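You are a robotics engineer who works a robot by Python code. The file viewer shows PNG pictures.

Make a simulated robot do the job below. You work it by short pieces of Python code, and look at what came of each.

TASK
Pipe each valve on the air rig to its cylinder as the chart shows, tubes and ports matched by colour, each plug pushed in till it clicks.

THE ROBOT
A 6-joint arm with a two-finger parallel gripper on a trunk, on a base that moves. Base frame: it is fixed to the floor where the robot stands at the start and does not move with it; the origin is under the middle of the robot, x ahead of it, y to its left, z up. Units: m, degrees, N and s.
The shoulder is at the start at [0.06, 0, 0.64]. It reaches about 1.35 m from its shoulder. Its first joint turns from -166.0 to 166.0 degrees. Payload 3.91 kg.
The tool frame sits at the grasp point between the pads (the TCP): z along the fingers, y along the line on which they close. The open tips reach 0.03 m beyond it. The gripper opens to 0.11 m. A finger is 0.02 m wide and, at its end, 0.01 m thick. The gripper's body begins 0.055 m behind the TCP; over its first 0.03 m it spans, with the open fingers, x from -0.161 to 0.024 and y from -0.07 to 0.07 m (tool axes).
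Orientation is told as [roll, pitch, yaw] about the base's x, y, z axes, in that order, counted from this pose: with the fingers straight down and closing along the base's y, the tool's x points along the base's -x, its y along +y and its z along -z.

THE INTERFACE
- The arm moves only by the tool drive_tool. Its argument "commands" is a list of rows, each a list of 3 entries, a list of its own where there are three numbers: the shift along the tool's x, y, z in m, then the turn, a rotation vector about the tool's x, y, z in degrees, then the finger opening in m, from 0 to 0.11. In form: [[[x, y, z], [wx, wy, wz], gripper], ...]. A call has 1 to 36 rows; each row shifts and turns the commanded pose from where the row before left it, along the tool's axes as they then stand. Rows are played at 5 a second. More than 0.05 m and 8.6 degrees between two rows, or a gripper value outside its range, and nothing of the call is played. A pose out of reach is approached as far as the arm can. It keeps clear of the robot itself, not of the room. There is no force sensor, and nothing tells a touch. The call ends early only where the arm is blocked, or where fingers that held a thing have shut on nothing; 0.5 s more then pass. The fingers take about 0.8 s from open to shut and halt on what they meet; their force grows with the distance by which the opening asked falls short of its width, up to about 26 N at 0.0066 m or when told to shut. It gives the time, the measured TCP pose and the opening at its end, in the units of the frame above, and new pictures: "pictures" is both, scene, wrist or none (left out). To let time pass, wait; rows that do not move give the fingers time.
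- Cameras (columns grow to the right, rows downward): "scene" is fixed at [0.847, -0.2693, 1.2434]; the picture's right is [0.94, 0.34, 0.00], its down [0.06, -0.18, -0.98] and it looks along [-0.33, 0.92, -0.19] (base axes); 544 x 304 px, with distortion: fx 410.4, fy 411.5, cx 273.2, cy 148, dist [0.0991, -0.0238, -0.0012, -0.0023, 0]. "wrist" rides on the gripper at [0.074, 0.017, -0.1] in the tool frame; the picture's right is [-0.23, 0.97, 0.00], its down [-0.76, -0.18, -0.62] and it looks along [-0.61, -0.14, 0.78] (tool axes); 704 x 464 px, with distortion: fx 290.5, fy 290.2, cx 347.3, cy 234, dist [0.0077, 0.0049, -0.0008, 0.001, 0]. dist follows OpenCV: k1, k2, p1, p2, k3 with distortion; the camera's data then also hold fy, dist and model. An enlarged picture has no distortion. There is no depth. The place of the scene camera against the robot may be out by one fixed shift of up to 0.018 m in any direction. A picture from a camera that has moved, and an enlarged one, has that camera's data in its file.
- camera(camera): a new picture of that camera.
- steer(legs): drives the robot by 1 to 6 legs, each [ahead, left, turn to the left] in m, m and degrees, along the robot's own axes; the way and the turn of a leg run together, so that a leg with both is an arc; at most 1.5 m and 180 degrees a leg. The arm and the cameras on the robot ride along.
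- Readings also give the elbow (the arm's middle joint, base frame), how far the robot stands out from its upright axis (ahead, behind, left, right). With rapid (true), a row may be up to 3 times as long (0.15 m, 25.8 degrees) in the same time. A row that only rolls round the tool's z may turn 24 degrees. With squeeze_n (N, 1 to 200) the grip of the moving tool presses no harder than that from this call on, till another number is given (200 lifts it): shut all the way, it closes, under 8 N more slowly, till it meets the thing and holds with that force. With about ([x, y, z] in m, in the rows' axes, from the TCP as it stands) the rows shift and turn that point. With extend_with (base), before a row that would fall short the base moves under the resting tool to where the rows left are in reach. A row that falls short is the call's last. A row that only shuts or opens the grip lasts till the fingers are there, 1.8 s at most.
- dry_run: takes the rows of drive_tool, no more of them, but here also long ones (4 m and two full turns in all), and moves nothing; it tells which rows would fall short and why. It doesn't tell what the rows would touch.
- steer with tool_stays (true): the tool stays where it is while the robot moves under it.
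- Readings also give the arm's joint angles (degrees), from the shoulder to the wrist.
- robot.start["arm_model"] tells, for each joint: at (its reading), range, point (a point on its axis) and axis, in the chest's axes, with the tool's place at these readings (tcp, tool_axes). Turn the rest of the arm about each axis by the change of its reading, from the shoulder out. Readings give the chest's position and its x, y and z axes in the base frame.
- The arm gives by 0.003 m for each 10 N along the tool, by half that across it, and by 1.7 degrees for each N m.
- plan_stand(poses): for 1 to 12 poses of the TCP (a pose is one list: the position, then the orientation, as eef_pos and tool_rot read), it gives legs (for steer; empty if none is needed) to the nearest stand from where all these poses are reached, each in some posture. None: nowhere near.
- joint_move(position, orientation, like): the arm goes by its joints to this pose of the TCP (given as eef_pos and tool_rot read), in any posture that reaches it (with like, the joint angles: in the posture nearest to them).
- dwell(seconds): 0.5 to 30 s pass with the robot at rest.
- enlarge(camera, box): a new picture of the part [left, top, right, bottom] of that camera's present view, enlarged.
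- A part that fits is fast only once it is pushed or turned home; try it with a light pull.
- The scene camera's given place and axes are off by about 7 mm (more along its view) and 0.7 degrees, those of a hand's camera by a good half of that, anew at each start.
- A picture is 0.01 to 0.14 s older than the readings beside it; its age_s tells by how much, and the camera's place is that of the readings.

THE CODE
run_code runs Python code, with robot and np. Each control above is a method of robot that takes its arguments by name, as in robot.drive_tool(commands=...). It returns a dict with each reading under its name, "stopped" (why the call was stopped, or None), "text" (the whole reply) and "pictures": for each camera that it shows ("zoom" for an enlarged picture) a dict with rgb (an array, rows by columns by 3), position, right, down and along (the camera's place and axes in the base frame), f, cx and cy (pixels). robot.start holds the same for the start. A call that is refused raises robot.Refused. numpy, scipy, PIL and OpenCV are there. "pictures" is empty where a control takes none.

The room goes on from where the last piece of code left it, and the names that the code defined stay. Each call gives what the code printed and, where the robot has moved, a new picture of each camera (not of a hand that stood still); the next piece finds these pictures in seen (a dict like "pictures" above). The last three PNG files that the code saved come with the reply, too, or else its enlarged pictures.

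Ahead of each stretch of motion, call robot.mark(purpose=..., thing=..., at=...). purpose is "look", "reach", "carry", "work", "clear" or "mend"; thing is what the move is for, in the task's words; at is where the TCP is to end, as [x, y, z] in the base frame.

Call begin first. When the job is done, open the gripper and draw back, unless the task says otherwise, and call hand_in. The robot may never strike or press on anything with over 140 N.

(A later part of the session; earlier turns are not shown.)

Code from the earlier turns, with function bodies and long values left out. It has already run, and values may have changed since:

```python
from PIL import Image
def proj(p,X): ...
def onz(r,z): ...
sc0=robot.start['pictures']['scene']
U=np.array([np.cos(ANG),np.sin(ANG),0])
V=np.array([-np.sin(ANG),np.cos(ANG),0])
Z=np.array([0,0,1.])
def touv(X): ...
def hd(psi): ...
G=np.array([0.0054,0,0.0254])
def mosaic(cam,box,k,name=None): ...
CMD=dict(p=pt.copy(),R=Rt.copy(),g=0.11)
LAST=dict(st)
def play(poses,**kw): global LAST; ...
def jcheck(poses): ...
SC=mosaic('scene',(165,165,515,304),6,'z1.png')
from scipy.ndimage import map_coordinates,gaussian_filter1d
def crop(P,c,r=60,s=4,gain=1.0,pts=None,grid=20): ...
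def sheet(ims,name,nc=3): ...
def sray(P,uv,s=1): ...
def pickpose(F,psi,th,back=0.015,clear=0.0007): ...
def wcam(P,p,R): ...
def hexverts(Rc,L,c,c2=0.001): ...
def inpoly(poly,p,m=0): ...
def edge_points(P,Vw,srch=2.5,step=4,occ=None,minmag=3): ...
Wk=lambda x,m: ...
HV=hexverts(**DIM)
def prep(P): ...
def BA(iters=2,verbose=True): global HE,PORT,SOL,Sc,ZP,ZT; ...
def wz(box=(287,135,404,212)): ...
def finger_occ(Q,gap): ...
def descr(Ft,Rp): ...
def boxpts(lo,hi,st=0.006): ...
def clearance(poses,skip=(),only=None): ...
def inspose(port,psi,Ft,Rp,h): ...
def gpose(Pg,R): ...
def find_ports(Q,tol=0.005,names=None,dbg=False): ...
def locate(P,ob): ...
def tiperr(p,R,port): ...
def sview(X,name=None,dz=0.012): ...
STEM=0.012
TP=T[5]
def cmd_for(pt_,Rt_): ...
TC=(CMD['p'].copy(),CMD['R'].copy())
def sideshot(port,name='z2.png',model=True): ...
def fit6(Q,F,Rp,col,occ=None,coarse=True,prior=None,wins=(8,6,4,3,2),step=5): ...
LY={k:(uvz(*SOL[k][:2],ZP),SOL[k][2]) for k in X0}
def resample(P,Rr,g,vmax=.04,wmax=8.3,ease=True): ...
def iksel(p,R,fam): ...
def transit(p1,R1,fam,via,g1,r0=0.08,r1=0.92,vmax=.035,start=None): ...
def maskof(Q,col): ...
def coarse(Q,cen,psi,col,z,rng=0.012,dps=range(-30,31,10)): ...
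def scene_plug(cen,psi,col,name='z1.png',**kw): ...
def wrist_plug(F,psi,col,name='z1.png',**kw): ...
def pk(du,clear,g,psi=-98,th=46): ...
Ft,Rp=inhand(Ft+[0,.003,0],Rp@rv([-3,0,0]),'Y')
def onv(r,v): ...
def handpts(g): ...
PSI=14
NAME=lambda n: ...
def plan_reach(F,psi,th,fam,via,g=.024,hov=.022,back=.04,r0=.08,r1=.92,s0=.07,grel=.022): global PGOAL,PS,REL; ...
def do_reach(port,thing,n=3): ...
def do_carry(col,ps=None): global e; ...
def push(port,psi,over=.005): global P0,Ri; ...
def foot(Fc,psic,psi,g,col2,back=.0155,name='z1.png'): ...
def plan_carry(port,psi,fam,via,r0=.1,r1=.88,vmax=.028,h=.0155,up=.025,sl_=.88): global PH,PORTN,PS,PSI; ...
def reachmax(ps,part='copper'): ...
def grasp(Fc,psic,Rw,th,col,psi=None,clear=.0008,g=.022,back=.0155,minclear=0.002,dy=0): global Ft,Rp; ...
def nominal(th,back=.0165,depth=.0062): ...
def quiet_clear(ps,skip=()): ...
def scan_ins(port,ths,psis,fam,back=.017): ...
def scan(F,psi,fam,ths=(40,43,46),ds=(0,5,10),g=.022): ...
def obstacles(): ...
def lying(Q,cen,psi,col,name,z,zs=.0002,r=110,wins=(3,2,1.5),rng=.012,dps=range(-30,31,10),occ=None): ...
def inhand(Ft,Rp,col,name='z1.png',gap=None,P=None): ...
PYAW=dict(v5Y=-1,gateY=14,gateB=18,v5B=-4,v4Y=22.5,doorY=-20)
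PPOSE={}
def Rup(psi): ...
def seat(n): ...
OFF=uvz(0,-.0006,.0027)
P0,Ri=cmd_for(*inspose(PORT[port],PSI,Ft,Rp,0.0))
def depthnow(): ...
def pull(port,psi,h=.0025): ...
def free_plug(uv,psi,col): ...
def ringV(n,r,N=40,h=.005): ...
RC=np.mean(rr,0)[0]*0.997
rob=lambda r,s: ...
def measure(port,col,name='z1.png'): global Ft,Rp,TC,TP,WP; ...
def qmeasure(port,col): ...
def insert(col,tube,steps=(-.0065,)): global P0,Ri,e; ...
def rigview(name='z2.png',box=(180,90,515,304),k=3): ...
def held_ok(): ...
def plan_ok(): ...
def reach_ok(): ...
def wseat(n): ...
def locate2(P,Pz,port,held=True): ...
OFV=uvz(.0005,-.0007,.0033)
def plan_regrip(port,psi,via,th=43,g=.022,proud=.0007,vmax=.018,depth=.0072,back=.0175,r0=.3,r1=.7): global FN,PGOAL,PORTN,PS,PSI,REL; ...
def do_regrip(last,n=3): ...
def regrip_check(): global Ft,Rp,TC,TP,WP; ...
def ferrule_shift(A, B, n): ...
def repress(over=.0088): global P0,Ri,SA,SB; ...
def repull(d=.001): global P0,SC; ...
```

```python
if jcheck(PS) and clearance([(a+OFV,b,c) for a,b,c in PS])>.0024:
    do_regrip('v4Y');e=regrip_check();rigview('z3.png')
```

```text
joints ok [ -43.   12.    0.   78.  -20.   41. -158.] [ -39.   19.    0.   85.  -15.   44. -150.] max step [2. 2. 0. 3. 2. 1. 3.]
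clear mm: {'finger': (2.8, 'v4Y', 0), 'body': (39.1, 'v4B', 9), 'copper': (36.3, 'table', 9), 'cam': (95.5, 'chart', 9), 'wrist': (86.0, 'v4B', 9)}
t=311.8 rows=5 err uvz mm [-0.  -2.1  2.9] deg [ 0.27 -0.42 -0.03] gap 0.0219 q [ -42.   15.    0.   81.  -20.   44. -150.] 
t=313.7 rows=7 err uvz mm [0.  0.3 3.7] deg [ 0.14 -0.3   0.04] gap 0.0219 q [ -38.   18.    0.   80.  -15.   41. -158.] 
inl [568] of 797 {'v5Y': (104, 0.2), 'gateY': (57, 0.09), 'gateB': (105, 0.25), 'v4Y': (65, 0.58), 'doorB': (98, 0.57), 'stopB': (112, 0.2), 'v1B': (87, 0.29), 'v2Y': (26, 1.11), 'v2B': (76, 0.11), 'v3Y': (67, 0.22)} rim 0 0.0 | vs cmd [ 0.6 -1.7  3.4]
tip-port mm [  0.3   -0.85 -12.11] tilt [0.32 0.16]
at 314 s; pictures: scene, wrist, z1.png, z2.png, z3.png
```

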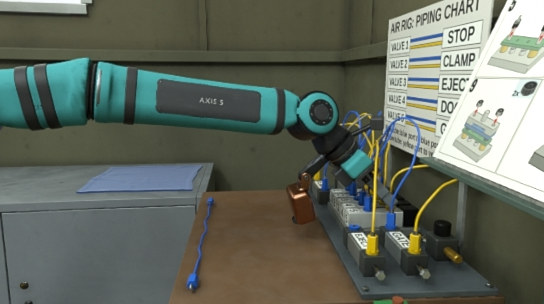

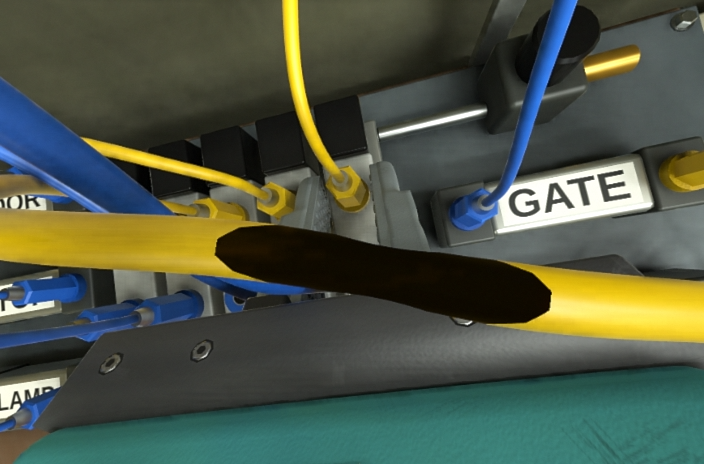

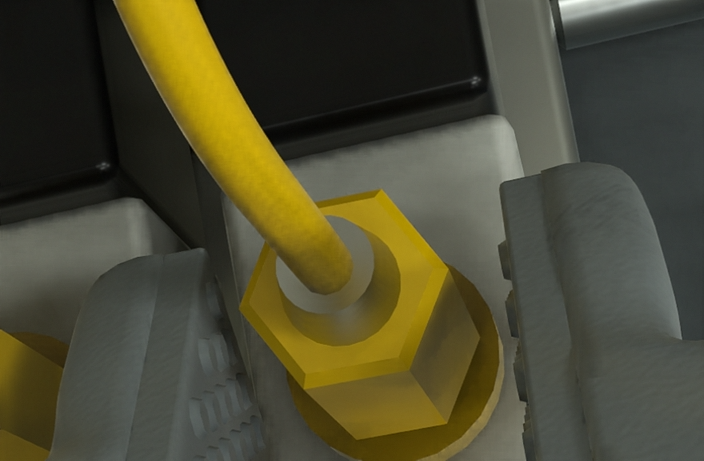

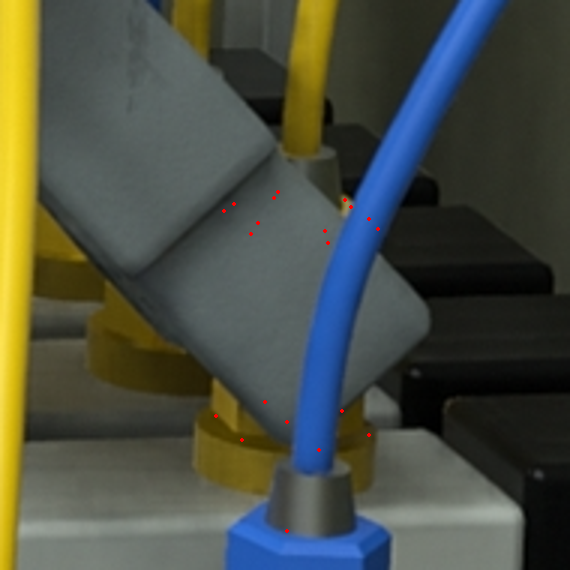

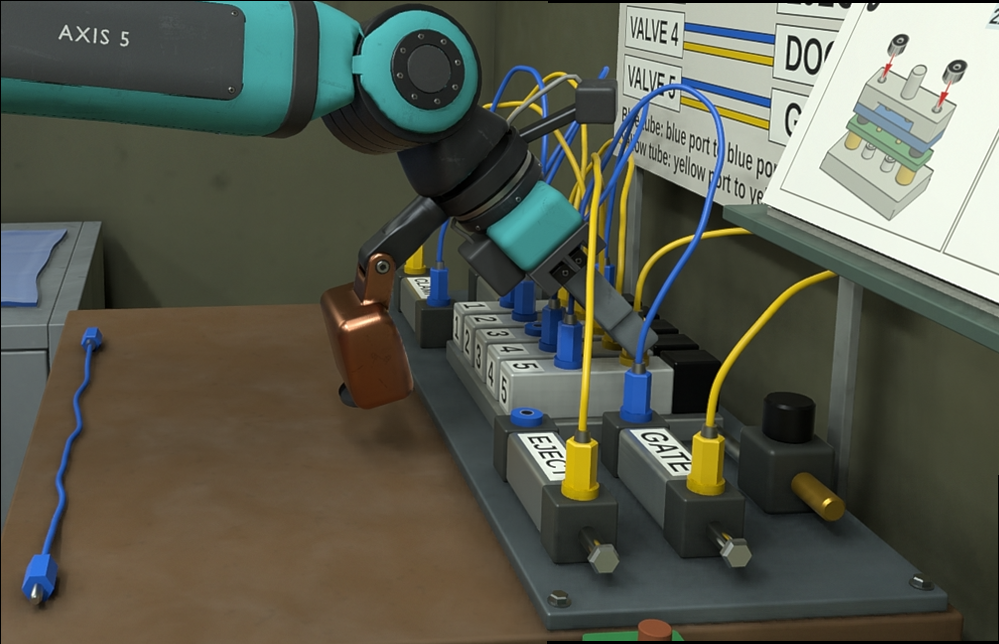

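```python
def repress(over=.0088,corr=np.zeros(3)):
    global P0,Ri,SA,SB
    SA=sview(PORT[PORTN]);P0,Ri=CMD['p']+corr,CMD['R'].copy()
    robot.mark(purpose='work',thing='press plug in '+NAME(PORTN)+' fully home',at=(P0-Z*.001).tolist())
    play([(P0,Ri,0),(P0,Ri,0),(P0,Ri,0),(P0-Z*over*.5+hd(PSI)*.001,Ri,0),(P0-Z*over+hd(PSI)*.002,Ri,0)] if np.any(corr) else [(P0,Ri,0),(P0-Z*over*.5+hd(PSI)*.001,Ri,0),(P0-Z*over+hd(PSI)*.002,Ri,0)])
    SB=sview(PORT[PORTN]);d=ferrule_shift(SA,SB,PORTN);print('moved mm',round(d,2))
    c=proj(SA,PORT[PORTN]+Z*.016)[0];sheet([crop(Q,c,70,4,1,None,grid=20) for Q in (SA,SB)],'z2.png',2)
    Image.fromarray(wz()['rgb']).save('z1.png');return d
def repress(over=.0088,corr=np.zeros(3)):
    global P0,Ri,SA,SB
    SA=sview(PORT[PORTN]);p,Ri=CMD['p'].copy(),CMD['R'].copy();P0=p+corr
    robot.mark(purpose='work',thing='press plug in '+NAME(PORTN)+' fully home',at=(P0-Z*.001).tolist())
    play([(p,Ri,0),(P0-Z*over*.5+hd(PSI)*.001,Ri,0),(P0-Z*over+hd(PSI)*.002,Ri,0)])
    SB=sview(PORT[PORTN]);d=ferrule_shift(SA,SB,PORTN);print('moved mm',round(d,2))
    c=proj(SA,PORT[PORTN]+Z*.016)[0];sheet([crop(Q,c,70,4,1,None,grid=20) for Q in (SA,SB)],'z2.png',2)
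    Image.fromarray(wz()['rgb']).save('z1.png');return d
d=repress(.0092,V*.0008)
```

```text
t=315.0 rows=3 err uvz mm [-2.6 -1.5 12. ] deg [ 0.13 -1.1   0.14] gap 0.0145 q [ -38.   18.    0.   80.  -16.   40. -157.] 
ferrule top mm [30.53 29.59]
moved mm -0.94
at 315 s; pictures: scene, wrist, z2.png, z1.png
```

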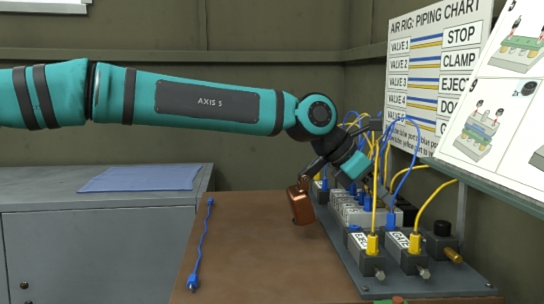

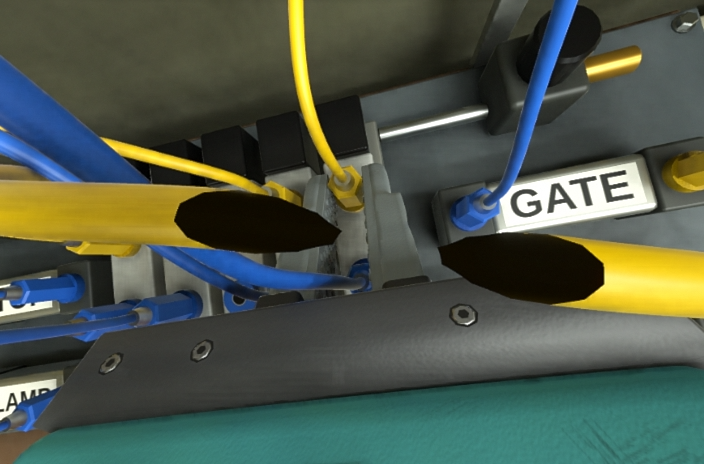

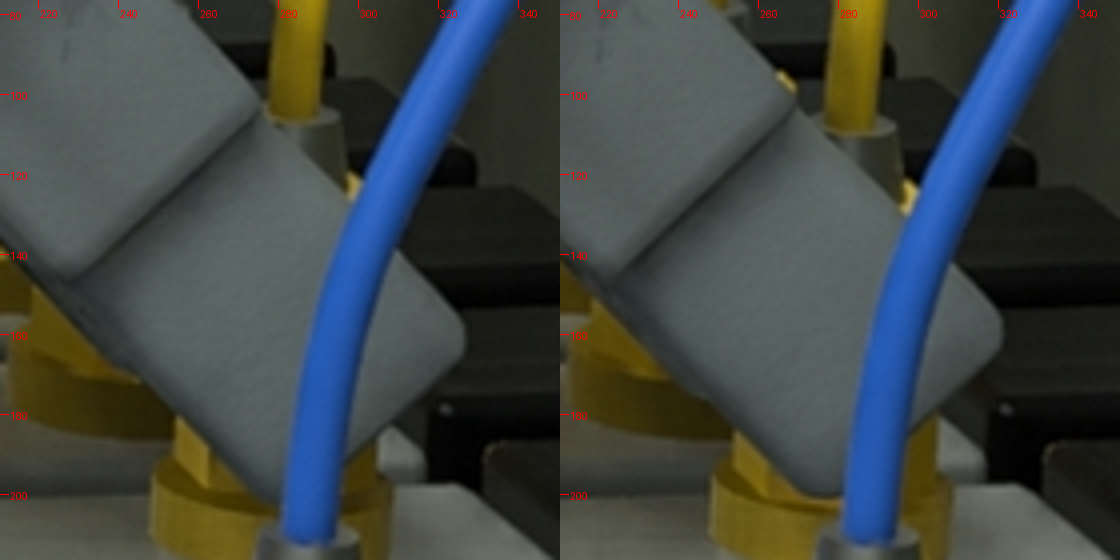

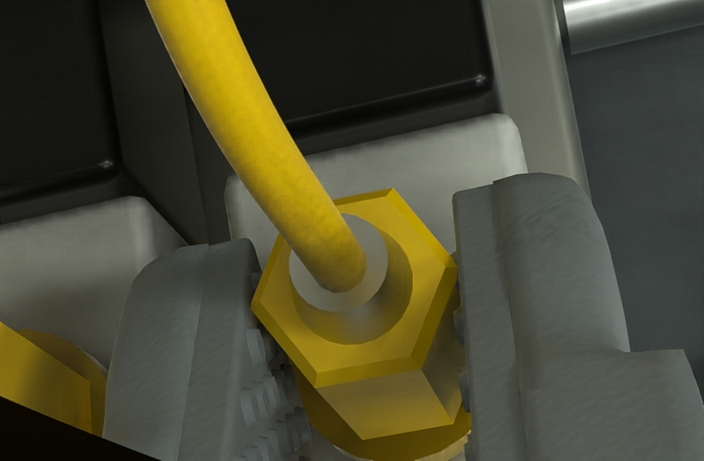

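```python
repull(.0008);PPOSE.pop('v5Y',None)
F2,psi2=LY.pop((1,'n'));print(touv(F2),psi2)
F2,psi2,_=scene_plug(F2-hd(psi2)*.012,psi2,'B','z3.png')
scan(F2,psi2,1,ths=(39,42),ds=(0,))
scan_ins('ejectB',(39,42),(14,18,22),1)
TH=41;s=psi2
Fg=F2-hd(psi2)*.0155+hd(s)*.015
plan_reach(Fg,s,TH,1,[(.16,.89,.153,1.035),(.34,.745,.12,1.05),(.62,.65,.06,1.04),(.9,.603,.012,.975)],g=.026,grel=.022,back=.038,s0=.06,r0=.2,r1=.95)
reachmax(PS);print(reach_ok())
for p,R,g in PS[:12]: print(np.round(touv(p+R@G),3),np.round(touv(R[:,2]),2),np.round(touv(R[:,0]),2),quiet_clear([(p+OFV,R,g)]))
```

```text
t=315.6 rows=1 err uvz mm [ 0.5 -1.3  1.4] deg [-0.  -0.1  0. ] gap 0.0145 q [ -39.   18.    0.   80.  -15.   41. -158.] 
ferrule top mm [30.53 29.58]
[ 0.6005 -0.0094  0.9223] -90.70059475378787
plug [ 0.6005 -0.0093  0.9223] psi -90.7 pitch -0.1 roll -0.2 (105, 108, 0.03) tries 1
39 -91 [110. -46.  92. 120.] finger:0(table) cam:18(table)
42 -91 [110. -44.  90. 119.] finger:0(table)
ejectB 39 14 [ 91.   7.  40. 169.] finger:8(eject)
ejectB 39 18 [ 91.  11.  41. 162.] finger:8(eject)
ejectB 39 22 [ 91.  15.  42. 155.] finger:8(eject)
ejectB 42 14 [ 93.   8.  36. 168.] finger:8(eject)
ejectB 42 18 [ 93.  13.  37. 161.] finger:8(eject)
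ejectB 42 22 [ 93.  18.  39. 153.] finger:8(eject)
joints ok [ -45.   -3.    0.   80.  -45.   42. -158.] [-39.  17.   0. 109. -15.  94. 118.] max step [1. 3. 0. 4. 1. 3. 9.]
clear mm: {'finger': (4.4, 'v5Y', 0), 'body': (55.5, 'v4B', 0), 'copper': (49.0, 'table', 0), 'cam': (45.3, 'table', 37), 'wrist': (88.5, 'table', 37)}
clear mm: {'finger': (0.5, 'table', 0), 'body': (47.7, 'table', 0), 'copper': (159.7, 'table', 0), 'cam': (23.3, 'table', 0), 'wrist': (66.5, 'table', 0)}
38 rows; every row is in reach
copper max u at [0.812  0.1874 0.9756]
True
[0.964 0.156 1.006] [ 0.68 -0.01 -0.73] [ 0.73 -0.01  0.68] finger:4(v5Y)
[0.936 0.156 1.025] [ 0.68 -0.01 -0.73] [ 0.73 -0.01  0.68] finger:8(v5B)
[0.902 0.154 1.033] [ 0.68 -0.01 -0.73] [ 0.73 -0.01  0.68] 
[0.868 0.151 1.038] [ 0.68 -0.01 -0.73] [ 0.73 -0.01  0.68] 
[0.834 0.144 1.043] [ 0.68 -0.02 -0.74] [ 0.73 -0.04  0.68] 
[0.8   0.137 1.046] [ 0.66 -0.03 -0.75] [ 0.74 -0.15  0.66] 
[0.776 0.13  1.048] [ 0.64 -0.05 -0.77] [ 0.73 -0.28  0.63] 
[0.76  0.125 1.05 ] [ 0.62 -0.07 -0.78] [ 0.7  -0.41  0.59] 
[0.747 0.121 1.05 ] [ 0.59 -0.09 -0.8 ] [ 0.64 -0.54  0.54] 
[0.737 0.117 1.05 ] [ 0.57 -0.12 -0.81] [ 0.57 -0.65  0.5 ] 
[0.728 0.113 1.05 ] [ 0.55 -0.14 -0.82] [ 0.49 -0.75  0.45] 
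[0.719 0.108 1.049] [ 0.53 -0.16 -0.83] [ 0.39 -0.83  0.41]
at 316 s; pictures: scene, wrist, z2.png, z3.png
```

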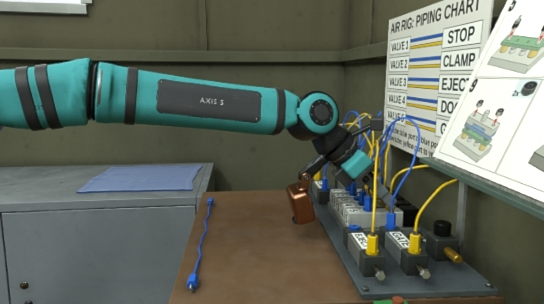

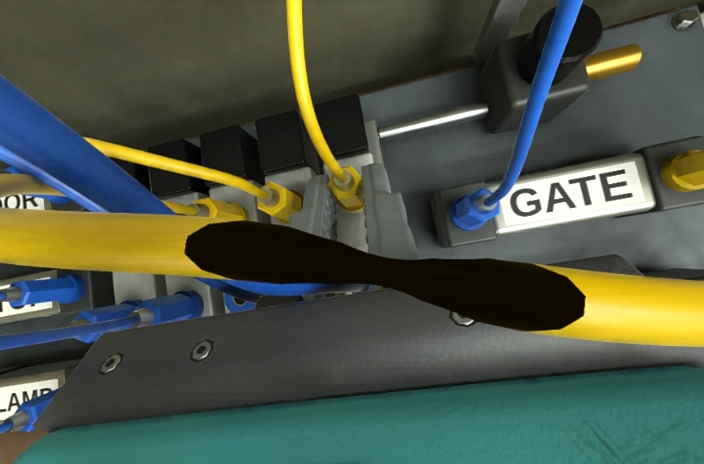

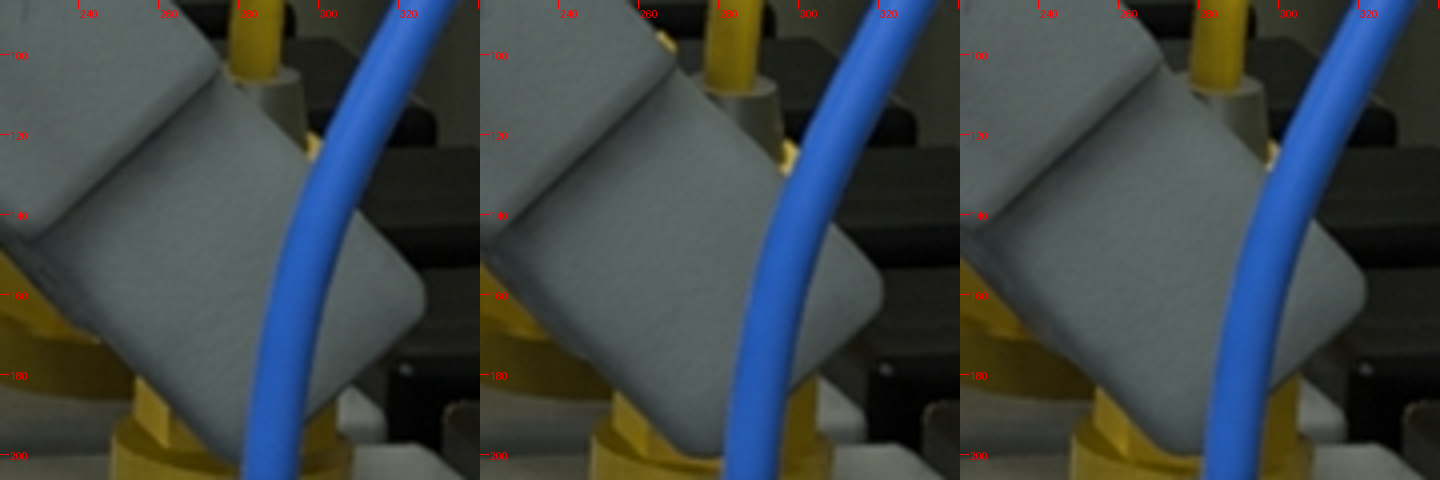

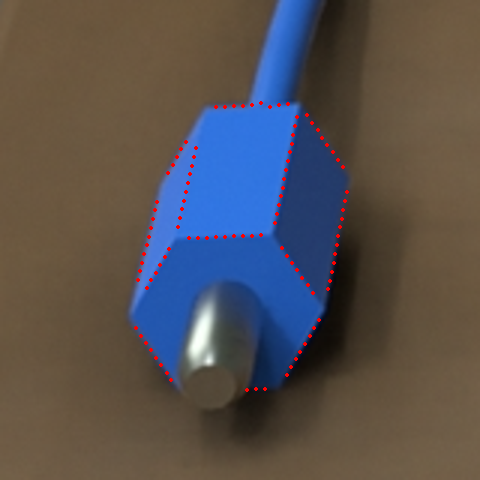

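```python
if reach_ok():
    do_reach('v5Y','plug of the last blue tube',n=4)
    Fc,psic,Rw=wrist_plug(F2-OFF,psi2,'B'); rigview('z3.png')
    sheet([seat(n) for n in ['v5Y','v4Y','v3Y','v2Y','v5B','v4B']],'z2.png',3)
```

```text
t=317.6 rows=6 err uvz mm [ 1.5 -0.2  2.5] deg [-0.07  0.    0.03] gap 0.0215 q [ -40.    8.    0.   89.  -16.   43. -156.] 
t=324.9 rows=34 err uvz mm [-0.4 -0.7  3.3] deg [ 0.19 -0.46  0.02] gap 0.0256 q [-45.   0.   0. 109. -45.  92. 118.] 
plug [ 0.6013 -0.0091  0.9199] psi -90.6 pitch 0.3 roll -0.5 (387, 389, 0.08) tries 1
v5Y seat mm [ 0.09 -0.04 -0.42] (84, 94, 0.16)
v4Y seat mm [ 0.04 -0.01 -0.37] (65, 78, 0.15)
v3Y seat mm [-0.   0.  -0.4] (40, 68, 0.31)
v2Y seat mm [-0.03  0.01  0.4 ] (51, 62, 0.11)
v5B seat mm [ 0.07 -0.02 -0.49] (103, 103, 0.16)
v4B seat mm [ 0.01 -0.   -0.33] (64, 78, 0.07)
at 325 s; pictures: scene, wrist, z1.png, z3.png, z2.png
```

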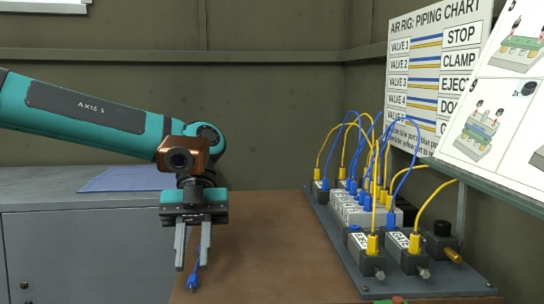

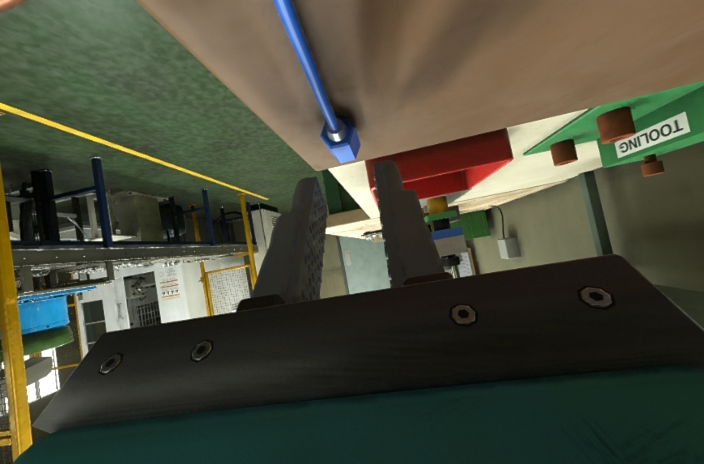

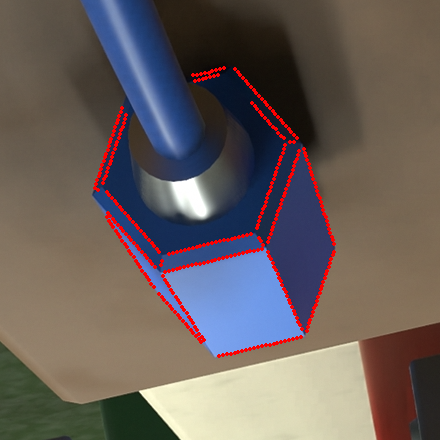

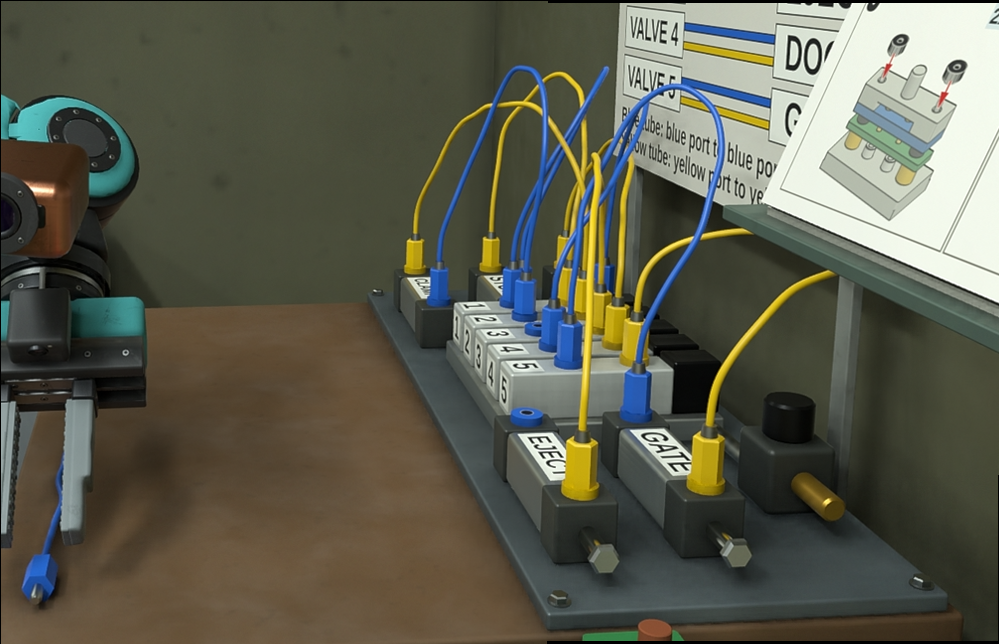

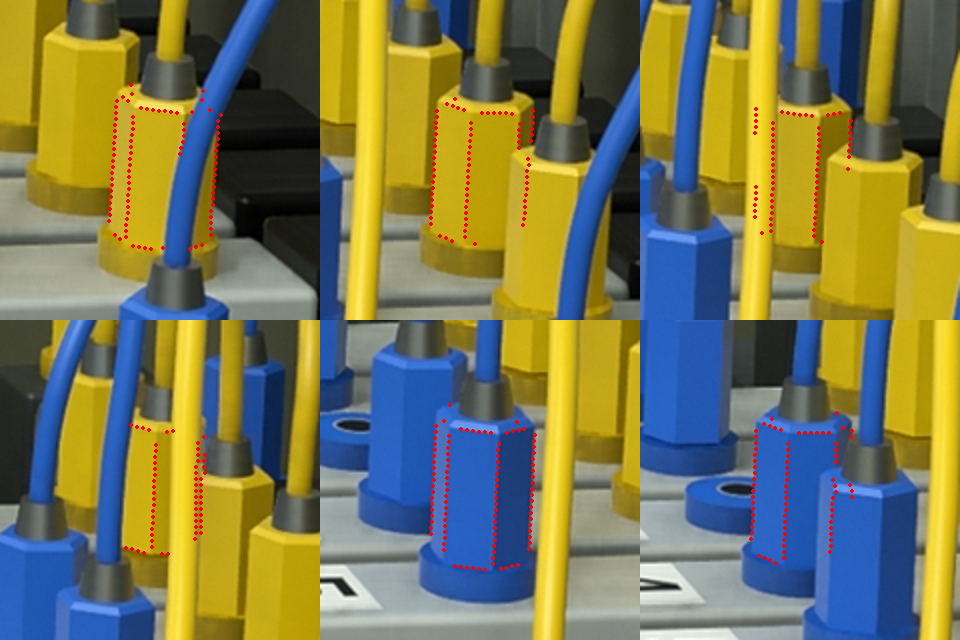

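```python
if grasp(Fc,psic,Rw,41,'B',g=.026):
    print('held',held_ok(),LAST['finger_gap'],descr(Ft,Rp))
    plan_carry('ejectB',17,1,[(.22,.645,.03,.985),(.6,.795,.08,1.035)],r0=.08,r1=.8,up=.02)
    print(plan_ok());reachmax(PS)
```

```text
clear mm: {'finger': (4.0, 'table', 0), 'body': (51.1, 'table', 0), 'copper': (163.2, 'table', 0), 'cam': (26.7, 'table', 0), 'wrist': (69.9, 'table', 0)}
t=326.4 rows=5 err uvz mm [ 0.1 -0.9  2.7] deg [ 0.2  -0.27 -0.08] gap 0.0146 q [-45.   1.   0. 110. -45.  91. 120.] 
in hand theta 41.34 side 0.10 roll 0.2 | back 15.6 depth 6.3 y -0.1 (210, 212, 0.05) 
held True 0.0146 theta 41.34 side 0.10 roll 0.2 | back 15.6 depth 6.3 y -0.1
joints ok [-46.   1.   0.  88. -45.  39. 117.] [-31.   9.   0. 109.  11.  93. 164.] max step [1. 2. 0. 4. 5. 6. 4.]
clear mm: {'finger': (13.3, 'table', 0), 'body': (60.4, 'table', 0), 'copper': (42.0, 'table', 18), 'cam': (36.0, 'table', 0), 'wrist': (79.2, 'table', 0)}
clear mm: {'finger': (6.3, 'eject', 0), 'body': (61.7, 'ejectY', 0), 'copper': (26.5, 'table', 0), 'cam': (137.5, 'ejectY', 0), 'wrist': (110.8, 'ejectY', 0)}
19 rows; q end [-31.   9.   0.  93.  12.  38. 163.]
True
copper max u at [0.7468 0.0241 0.9673]
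at 326 s; pictures: scene, wrist, z1.png
```

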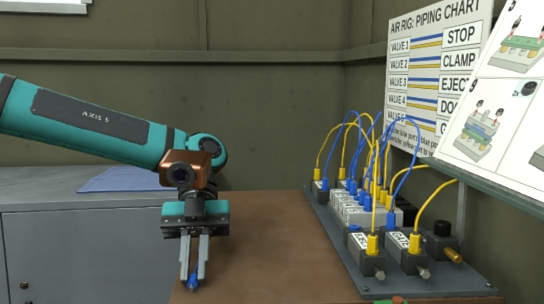

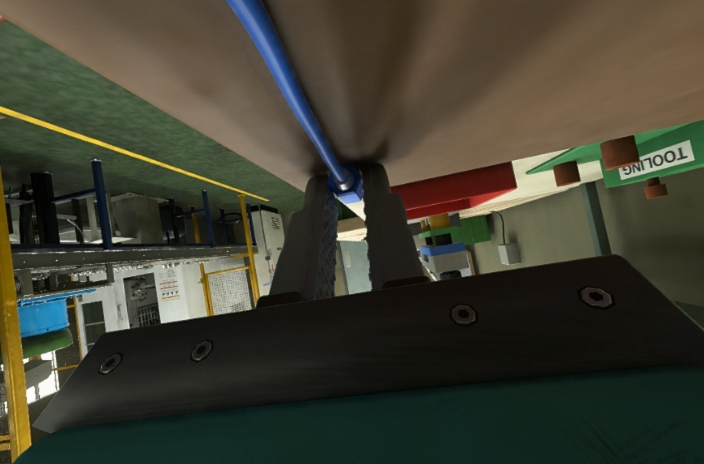

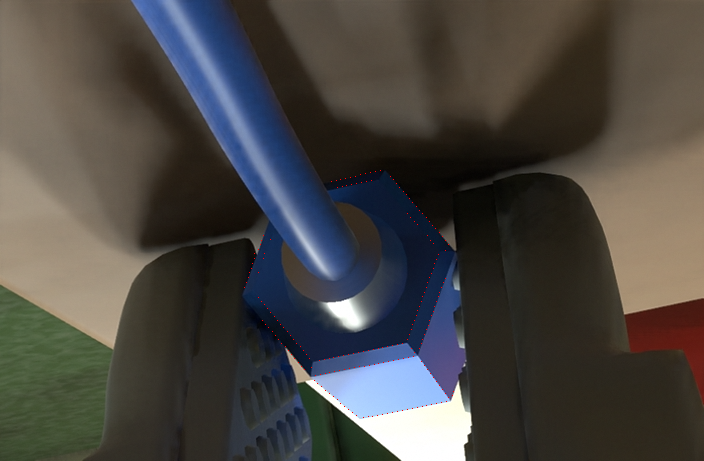

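```python
if plan_ok(): do_carry('B'); print(np.round(touv(e)*1e3,2),descr(Ft,Rp))
```

```text
t=330.7 rows=19 err uvz mm [-0.3 -0.2  2.2] deg [ 0.22 -0.31  0.1 ] gap 0.0146 q [-31.   8.   0.  92.  12.  39. 163.] 
in hand theta 41.77 side 0.25 roll -0.2 | back 15.5 depth 6.3 y -0.1 (232, 232, 0.06) 
inl [829] of 976 {'v5Y': (31, 0.14), 'gateY': (122, 0.19), 'gateB': (112, 0.3), 'v5B': (130, 0.2), 'v4Y': (18, 0.36), 'v4B': (98, 0.05), 'v1Y': (17, 0.25), 'stopB': (26, 0.9), 'v1B': (102, 0.23), 'v2B': (151, 0.13), 'ejectY': (143, 0.14), 'v3Y': (26, 0.08)} rim 10 3.4 | vs cmd [-0.5 -0.7  3. ]
tip-port mm [-0.46 -0.12  4.02] tilt [-0.02 -0.08]
[-0.46 -0.12  4.02] theta 41.77 side 0.25 roll -0.2 | back 15.5 depth 6.3 y -0.1
at 331 s; pictures: scene, wrist, z1.png, z2.png, z3.png
```

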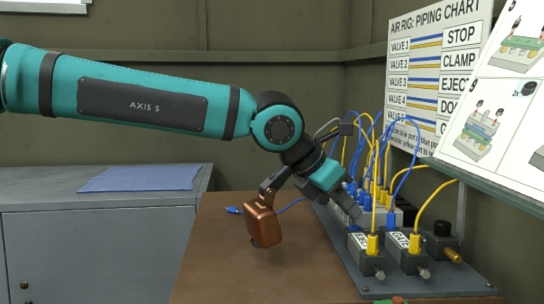

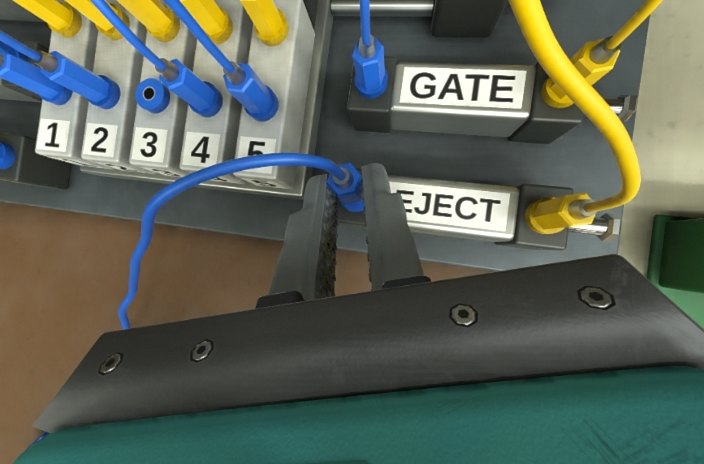

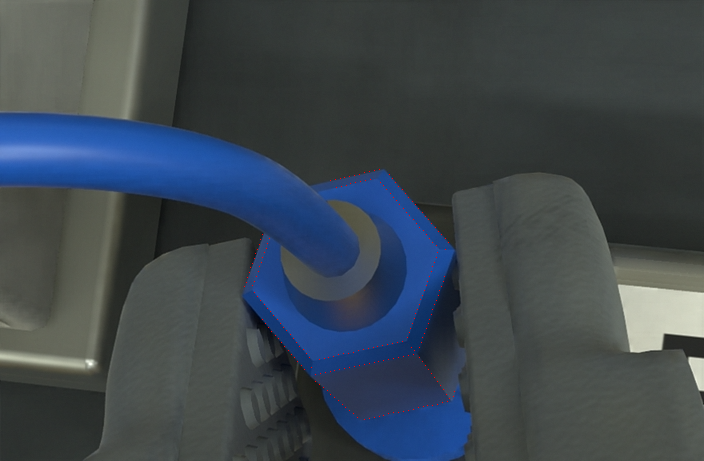

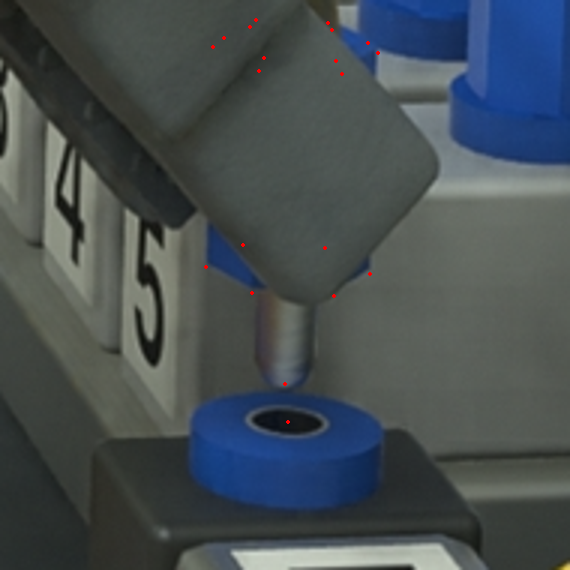

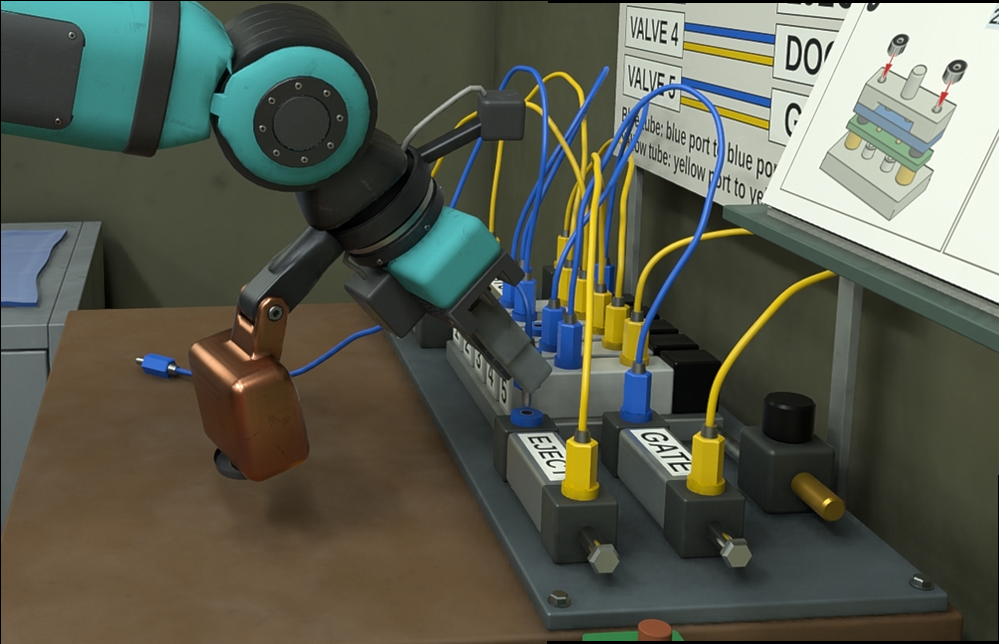

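```python
ok=insert('B',1,(-.0085,)); print(ok)
LY.pop((1,'f'),None)
cen=onz(sray(sc0,(233,210)),ZP); print(touv(cen))
F2,psi2,_=scene_plug(cen,132,'B','z3.png')
scan(F2,psi2,-1,ths=(40,43),ds=(0,5))
```

```text
t=332.2 rows=5 err uvz mm [-3.1 -0.  10.9] deg [ 0.21 -0.79 -0.03] gap 0.0146 q [-31.   9.   0.  94.  12.  36. 162.] 
  cmd -8.5 tip [  0.06   0.14 -13.02] theta 41.98 side 0.19 roll -0.2 | back 15.5 depth 6.3 y -0.1
t=332.8 rows=1 err uvz mm [-0.6  0.7  0.4] deg [0.12 0.02 0.1 ] gap 0.0146 q [-31.   9.   0.  93.  12.  38. 163.] 
in hand theta 42.04 side 0.21 roll -0.2 | back 15.5 depth 6.3 y -0.1 (232, 233, 0.04) 
inl [813] of 1013 {'gateY': (174, 0.18), 'gateB': (140, 0.33), 'v5B': (164, 0.27), 'v4B': (124, 0.06), 'v1B': (36, 0.4), 'v2B': (197, 0.16), 'ejectY': (178, 0.09)} rim 20 4.1 | vs cmd [ 0.4 -0.3 -0.4]
tip-port mm [ -0.02   0.07 -12.98] tilt [-0.62 -0.23]
seated and holds
True
[0.6624 0.3339 0.9223]
plug [0.6531 0.3398 0.9223] psi 139.1 pitch 0.1 roll -0.4 (74, 74, 0.05) tries 1
40 139 [  87.   42.  101. -123.] finger:0(table) cam:21(table)
40 134 [  89.   44.   98. -120.] finger:0(table) cam:21(table)
43 139 [  87.   40.  100. -123.] finger:0(table)
43 134 [  89.   41.   97. -120.] finger:0(table)
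at 333 s; pictures: scene, wrist, z1.png, z2.png, z3.png
```

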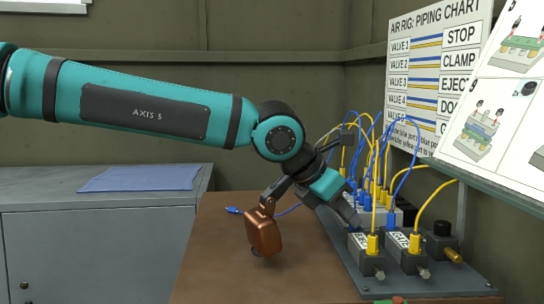

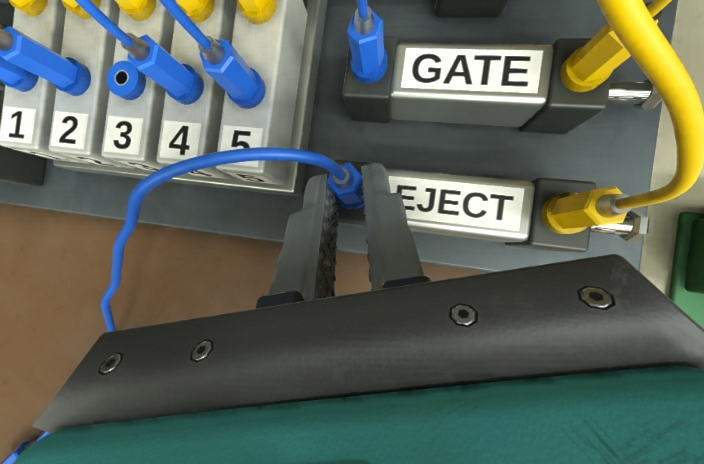

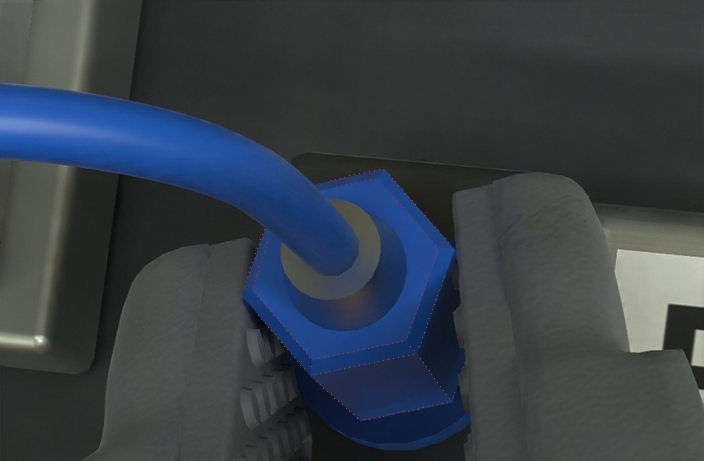

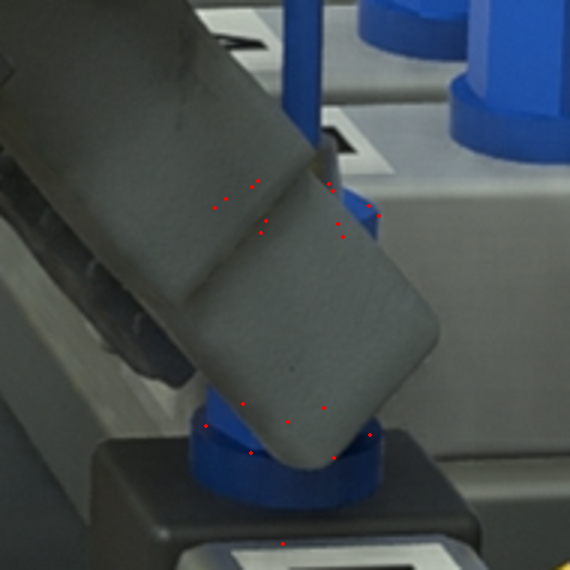

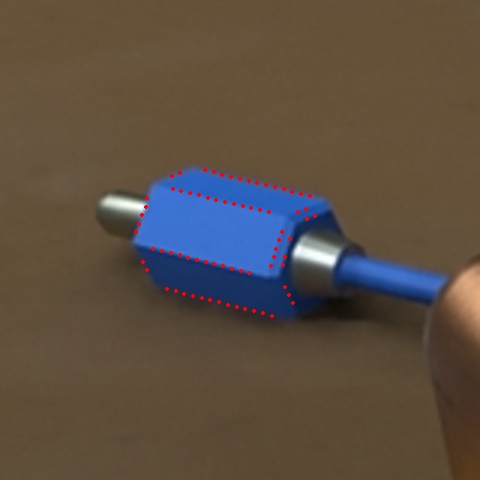

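```python
TH=43;s=psi2
Fg=F2-hd(psi2)*.0155+hd(s)*.015
plan_reach(Fg,s,TH,-1,[(.3,.755,.11,1.05),(.6,.68,.225,1.045),(.9,.662,.32,.975)],g=.026,grel=.022,back=.045,s0=.08,r0=.1)
reachmax(PS);print(reach_ok())
cu=max(touv(p+handpts(g)['copper']@R.T)[:,0].max() for p,R,g in PS)
if reach_ok() and cu<.875:
    do_reach('ejectB','free plug of the blue EJECT tube',n=3)
    Fc,psic,Rw=wrist_plug(F2-OFF,psi2,'B'); rigview('z3.png')
    sheet([seat(n) for n in ['ejectB','ejectY']],'z2.png',4)
```

```text
joints ok [ -44.    1.    0.   82.   11.   39. -121.] [-31.  18.   0.  95.  40. 104. 163.] max step [1. 3. 0. 2. 1. 3. 8.]
clear mm: {'finger': (3.4, 'ejectB', 0), 'body': (72.3, 'table', 39), 'copper': (39.4, 'table', 0), 'cam': (50.2, 'table', 39), 'wrist': (90.9, 'valves', 39)}
clear mm: {'finger': (0.5, 'table', 0), 'body': (50.3, 'table', 0), 'copper': (158.8, 'table', 0), 'cam': (28.2, 'table', 0), 'wrist': (70.6, 'table', 0)}
40 rows; every row is in reach
copper max u at [0.8647 0.1706 1.1376]
True
t=334.4 rows=5 err uvz mm [-0.4 -1.1  1.9] deg [ 0.07 -0.34 -0.27] gap 0.0217 q [-31.   3.   0.  95.  11.  43. 159.] 
t=342.2 rows=36 err uvz mm [-1.1  0.7  2.4] deg [ 0.21 -0.18 -0.16] gap 0.0255 q [ -43.   17.    0.   84.   40.  102. -120.] 
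t=343.0 rows=1 err uvz mm [-1.   1.1  1.9] deg [ 0.    0.   -0.06] gap 0.0255 q [ -44.   18.    0.   85.   40.  101. -121.] 
plug [0.6539 0.3395 0.9206] psi 138.9 pitch 0.1 roll 0.0 (392, 392, 0.08) tries 1
ejectB seat mm [ 0.04 -0.01 -0.36] (116, 123, 0.16)
ejectY seat mm [ 0.01 -0.   -0.33] (141, 146, 0.09)
at 343 s; pictures: scene, wrist, z1.png, z3.png, z2.png
```

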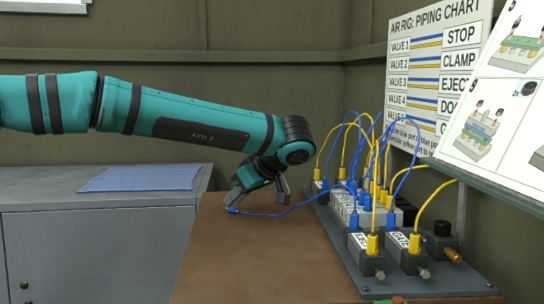

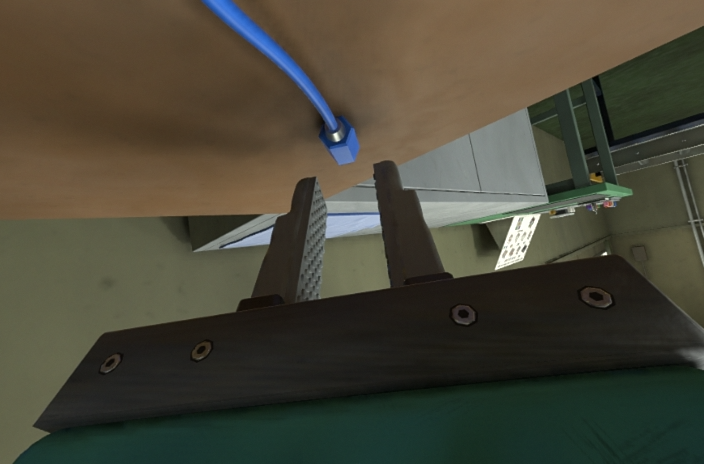

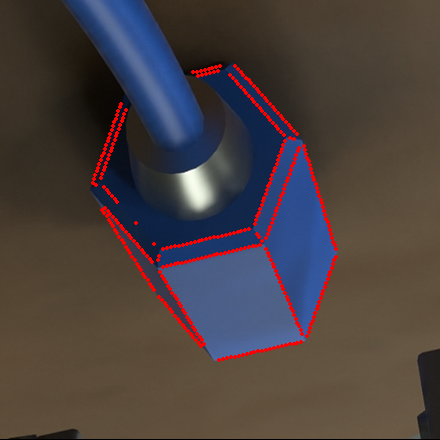

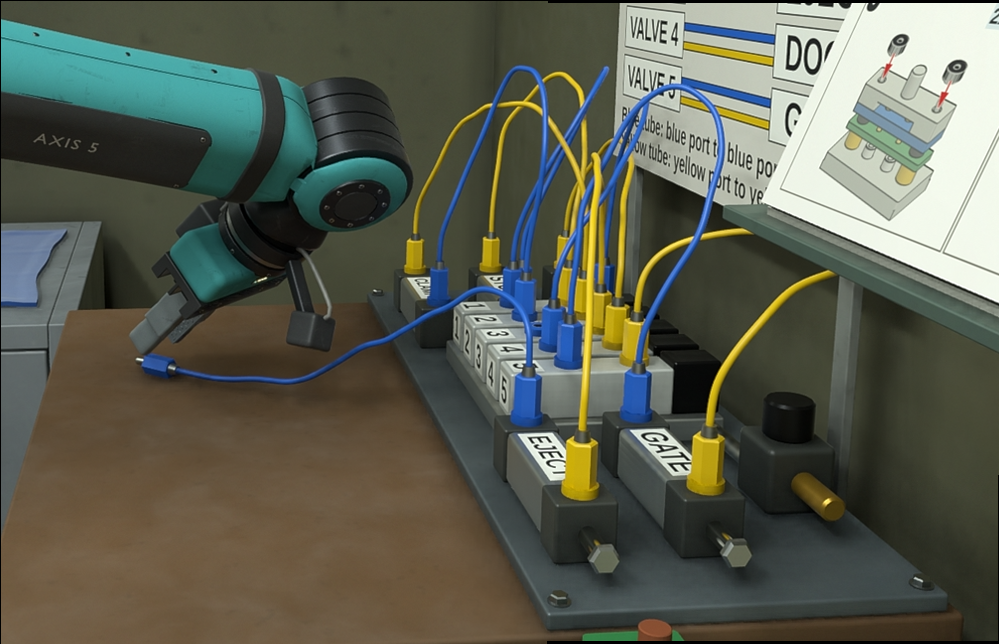

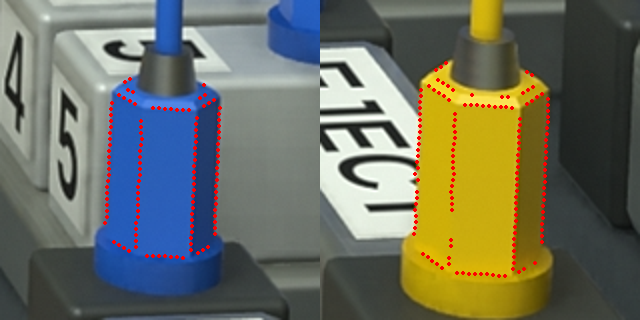

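```python
def flushview(n,r=55,s=4):
    Q=sview(PORT[n]);c=proj(Q,PORT[n]+Z*.014)[0]
    a=np.radians(np.arange(0,360,30));ci=np.stack([np.cos(a),np.sin(a),0*a],1)
    pts=np.vstack([proj(Q,PORT[n]+ci*RC-Z*.00034),proj(Q,PORT[n]-Z*.00034+HV@Rup(PYAW[n]).T),proj(Q,PORT[n]+Z*.02966+ci*.0034)])
    print(n,end=' ');ferrule_shift(Q,Q,n)
    return crop(Q,c,r,s,1,pts,grid=0)
sheet([flushview(n) for n in ['stopB','doorY','stopY','clampY','clampB','doorB']],'z2.png',3)
```

```text
stopB ferrule top mm [29.87 29.87]
doorY ferrule top mm [29.82 29.82]
stopY ferrule top mm [29.6 29.6]
clampY ferrule top mm [29.75 29.75]
clampB ferrule top mm [29.76 29.76]
doorB ferrule top mm [30.26 30.26]
at 343 s; pictures: z2.png
```

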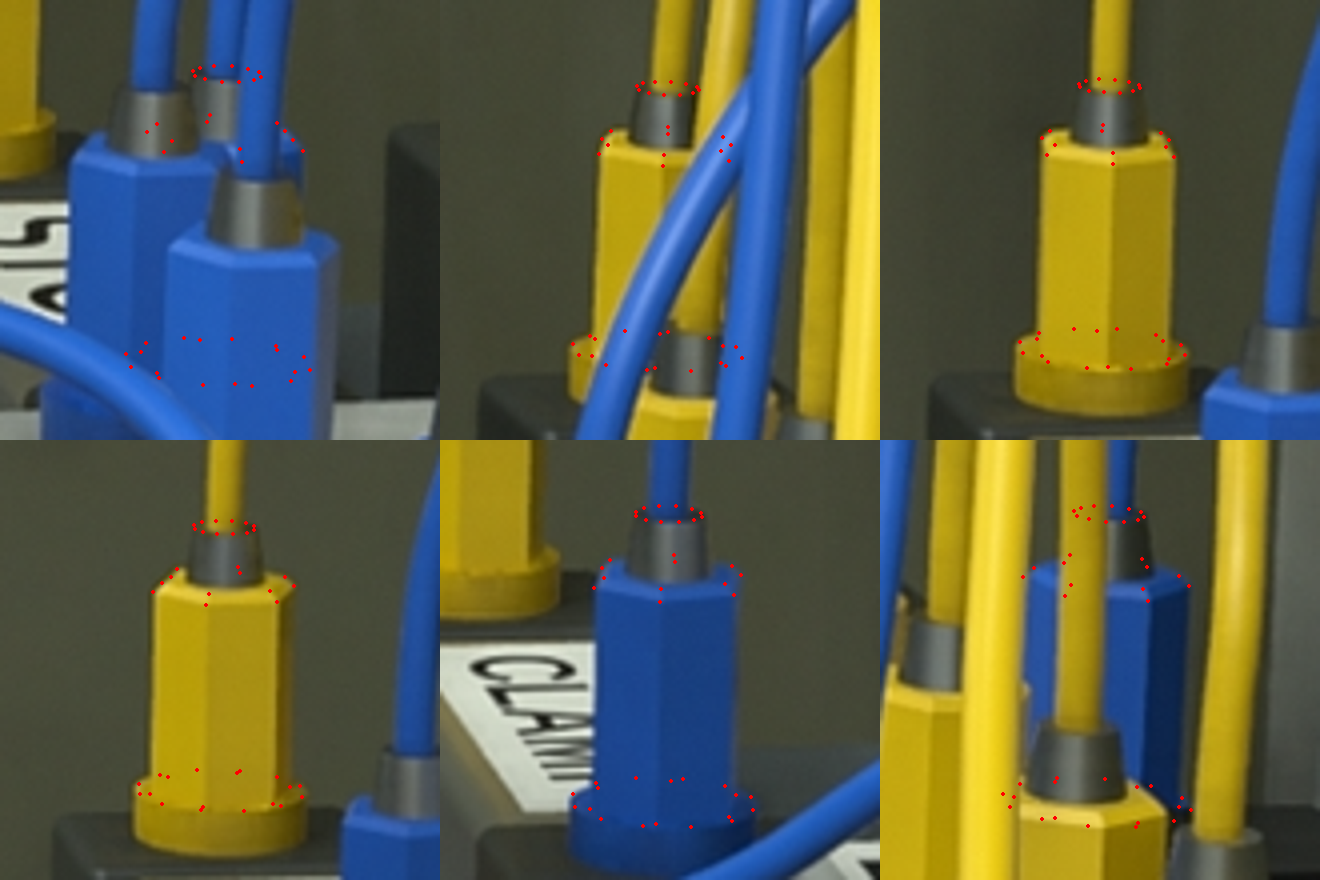

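```python
if grasp(Fc,psic,Rw,43,'B',g=.026):
    print('held',held_ok(),LAST['finger_gap'],descr(Ft,Rp))
    plan_carry('v3B',-1,-1,[(.2,.685,.315,.985),(.62,.84,.233,1.034)],r0=.06,r1=.72,up=.016)
    print(plan_ok());reachmax(PS)
    for p,R,g in PS[-8:]: print(np.round(touv(p+R@G),3),'tip',np.round(touv(p+OFF+R@(Ft+Rp[:,2]*STEM)),3),np.round(touv(R[:,2]),2),np.round(touv(R[:,0]),2))
```

```text
clear mm: {'finger': (4.7, 'table', 0), 'body': (54.4, 'table', 0), 'copper': (162.9, 'table', 0), 'cam': (32.4, 'table', 0), 'wrist': (74.8, 'table', 0)}
t=344.4 rows=5 err uvz mm [ 1.6 -0.8  1.1] deg [ 0.05 -0.04  0.09] gap 0.0145 q [ -44.   18.    0.   87.   40.  100. -123.] 
in hand theta 43.22 side -0.13 roll 0.4 | back 16.7 depth 5.8 y -0.1 (220, 223, 0.05) 
held True 0.0145 theta 43.22 side -0.13 roll 0.4 | back 16.7 depth 5.8 y -0.1
joints ok [ -47.   10.    0.   79.  -22.   43. -150.] [ -43.   19.    0.   86.   40.  102. -121.] max step [1. 2. 0. 3. 6. 6. 3.]
clear mm: {'finger': (9.2, 'v4B', 17), 'body': (65.0, 'table', 0), 'copper': (50.6, 'table', 17), 'cam': (43.0, 'table', 0), 'wrist': (84.2, 'valves', 0)}
clear mm: {'finger': (5.3, 'v4B', 0), 'body': (69.6, 'v2B', 0), 'copper': (35.1, 'table', 0), 'cam': (124.8, 'v4B', 0), 'wrist': (115.3, 'valves', 0)}
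18 rows; q end [ -45.   16.    0.   83.  -21.   42. -149.]
True
copper max u at [0.7783 0.2564 0.9843]
[0.809 0.242 1.032] tip [0.801 0.247 1.008] [ 0.43  0.04 -0.9 ] [ 0.88 -0.26  0.41]
[0.827 0.236 1.034] tip [0.822 0.239 1.009] [ 0.53  0.01 -0.85] [ 0.84 -0.18  0.52]
[0.844 0.232 1.034] tip [0.841 0.234 1.009] [ 0.62 -0.   -0.79] [ 0.78 -0.09  0.61]
[0.871 0.23  1.033] tip [0.87  0.229 1.007] [ 0.68 -0.01 -0.73] [ 0.73 -0.02  0.68]
[0.898 0.227 1.031] tip [0.898 0.227 1.005] [ 0.68 -0.01 -0.73] [ 0.73 -0.01  0.68]
[0.923 0.225 1.027] tip [0.923 0.225 1.002] [ 0.68 -0.01 -0.73] [ 0.73 -0.01  0.68]
[0.93  0.225 1.015] tip [0.93  0.224 0.989] [ 0.68 -0.01 -0.73] [ 0.73 -0.01  0.68]
[0.93  0.225 1.008] tip [0.93  0.224 0.982] [ 0.68 -0.01 -0.73] [ 0.73 -0.01  0.68]
at 344 s; pictures: scene, wrist, z1.png
```

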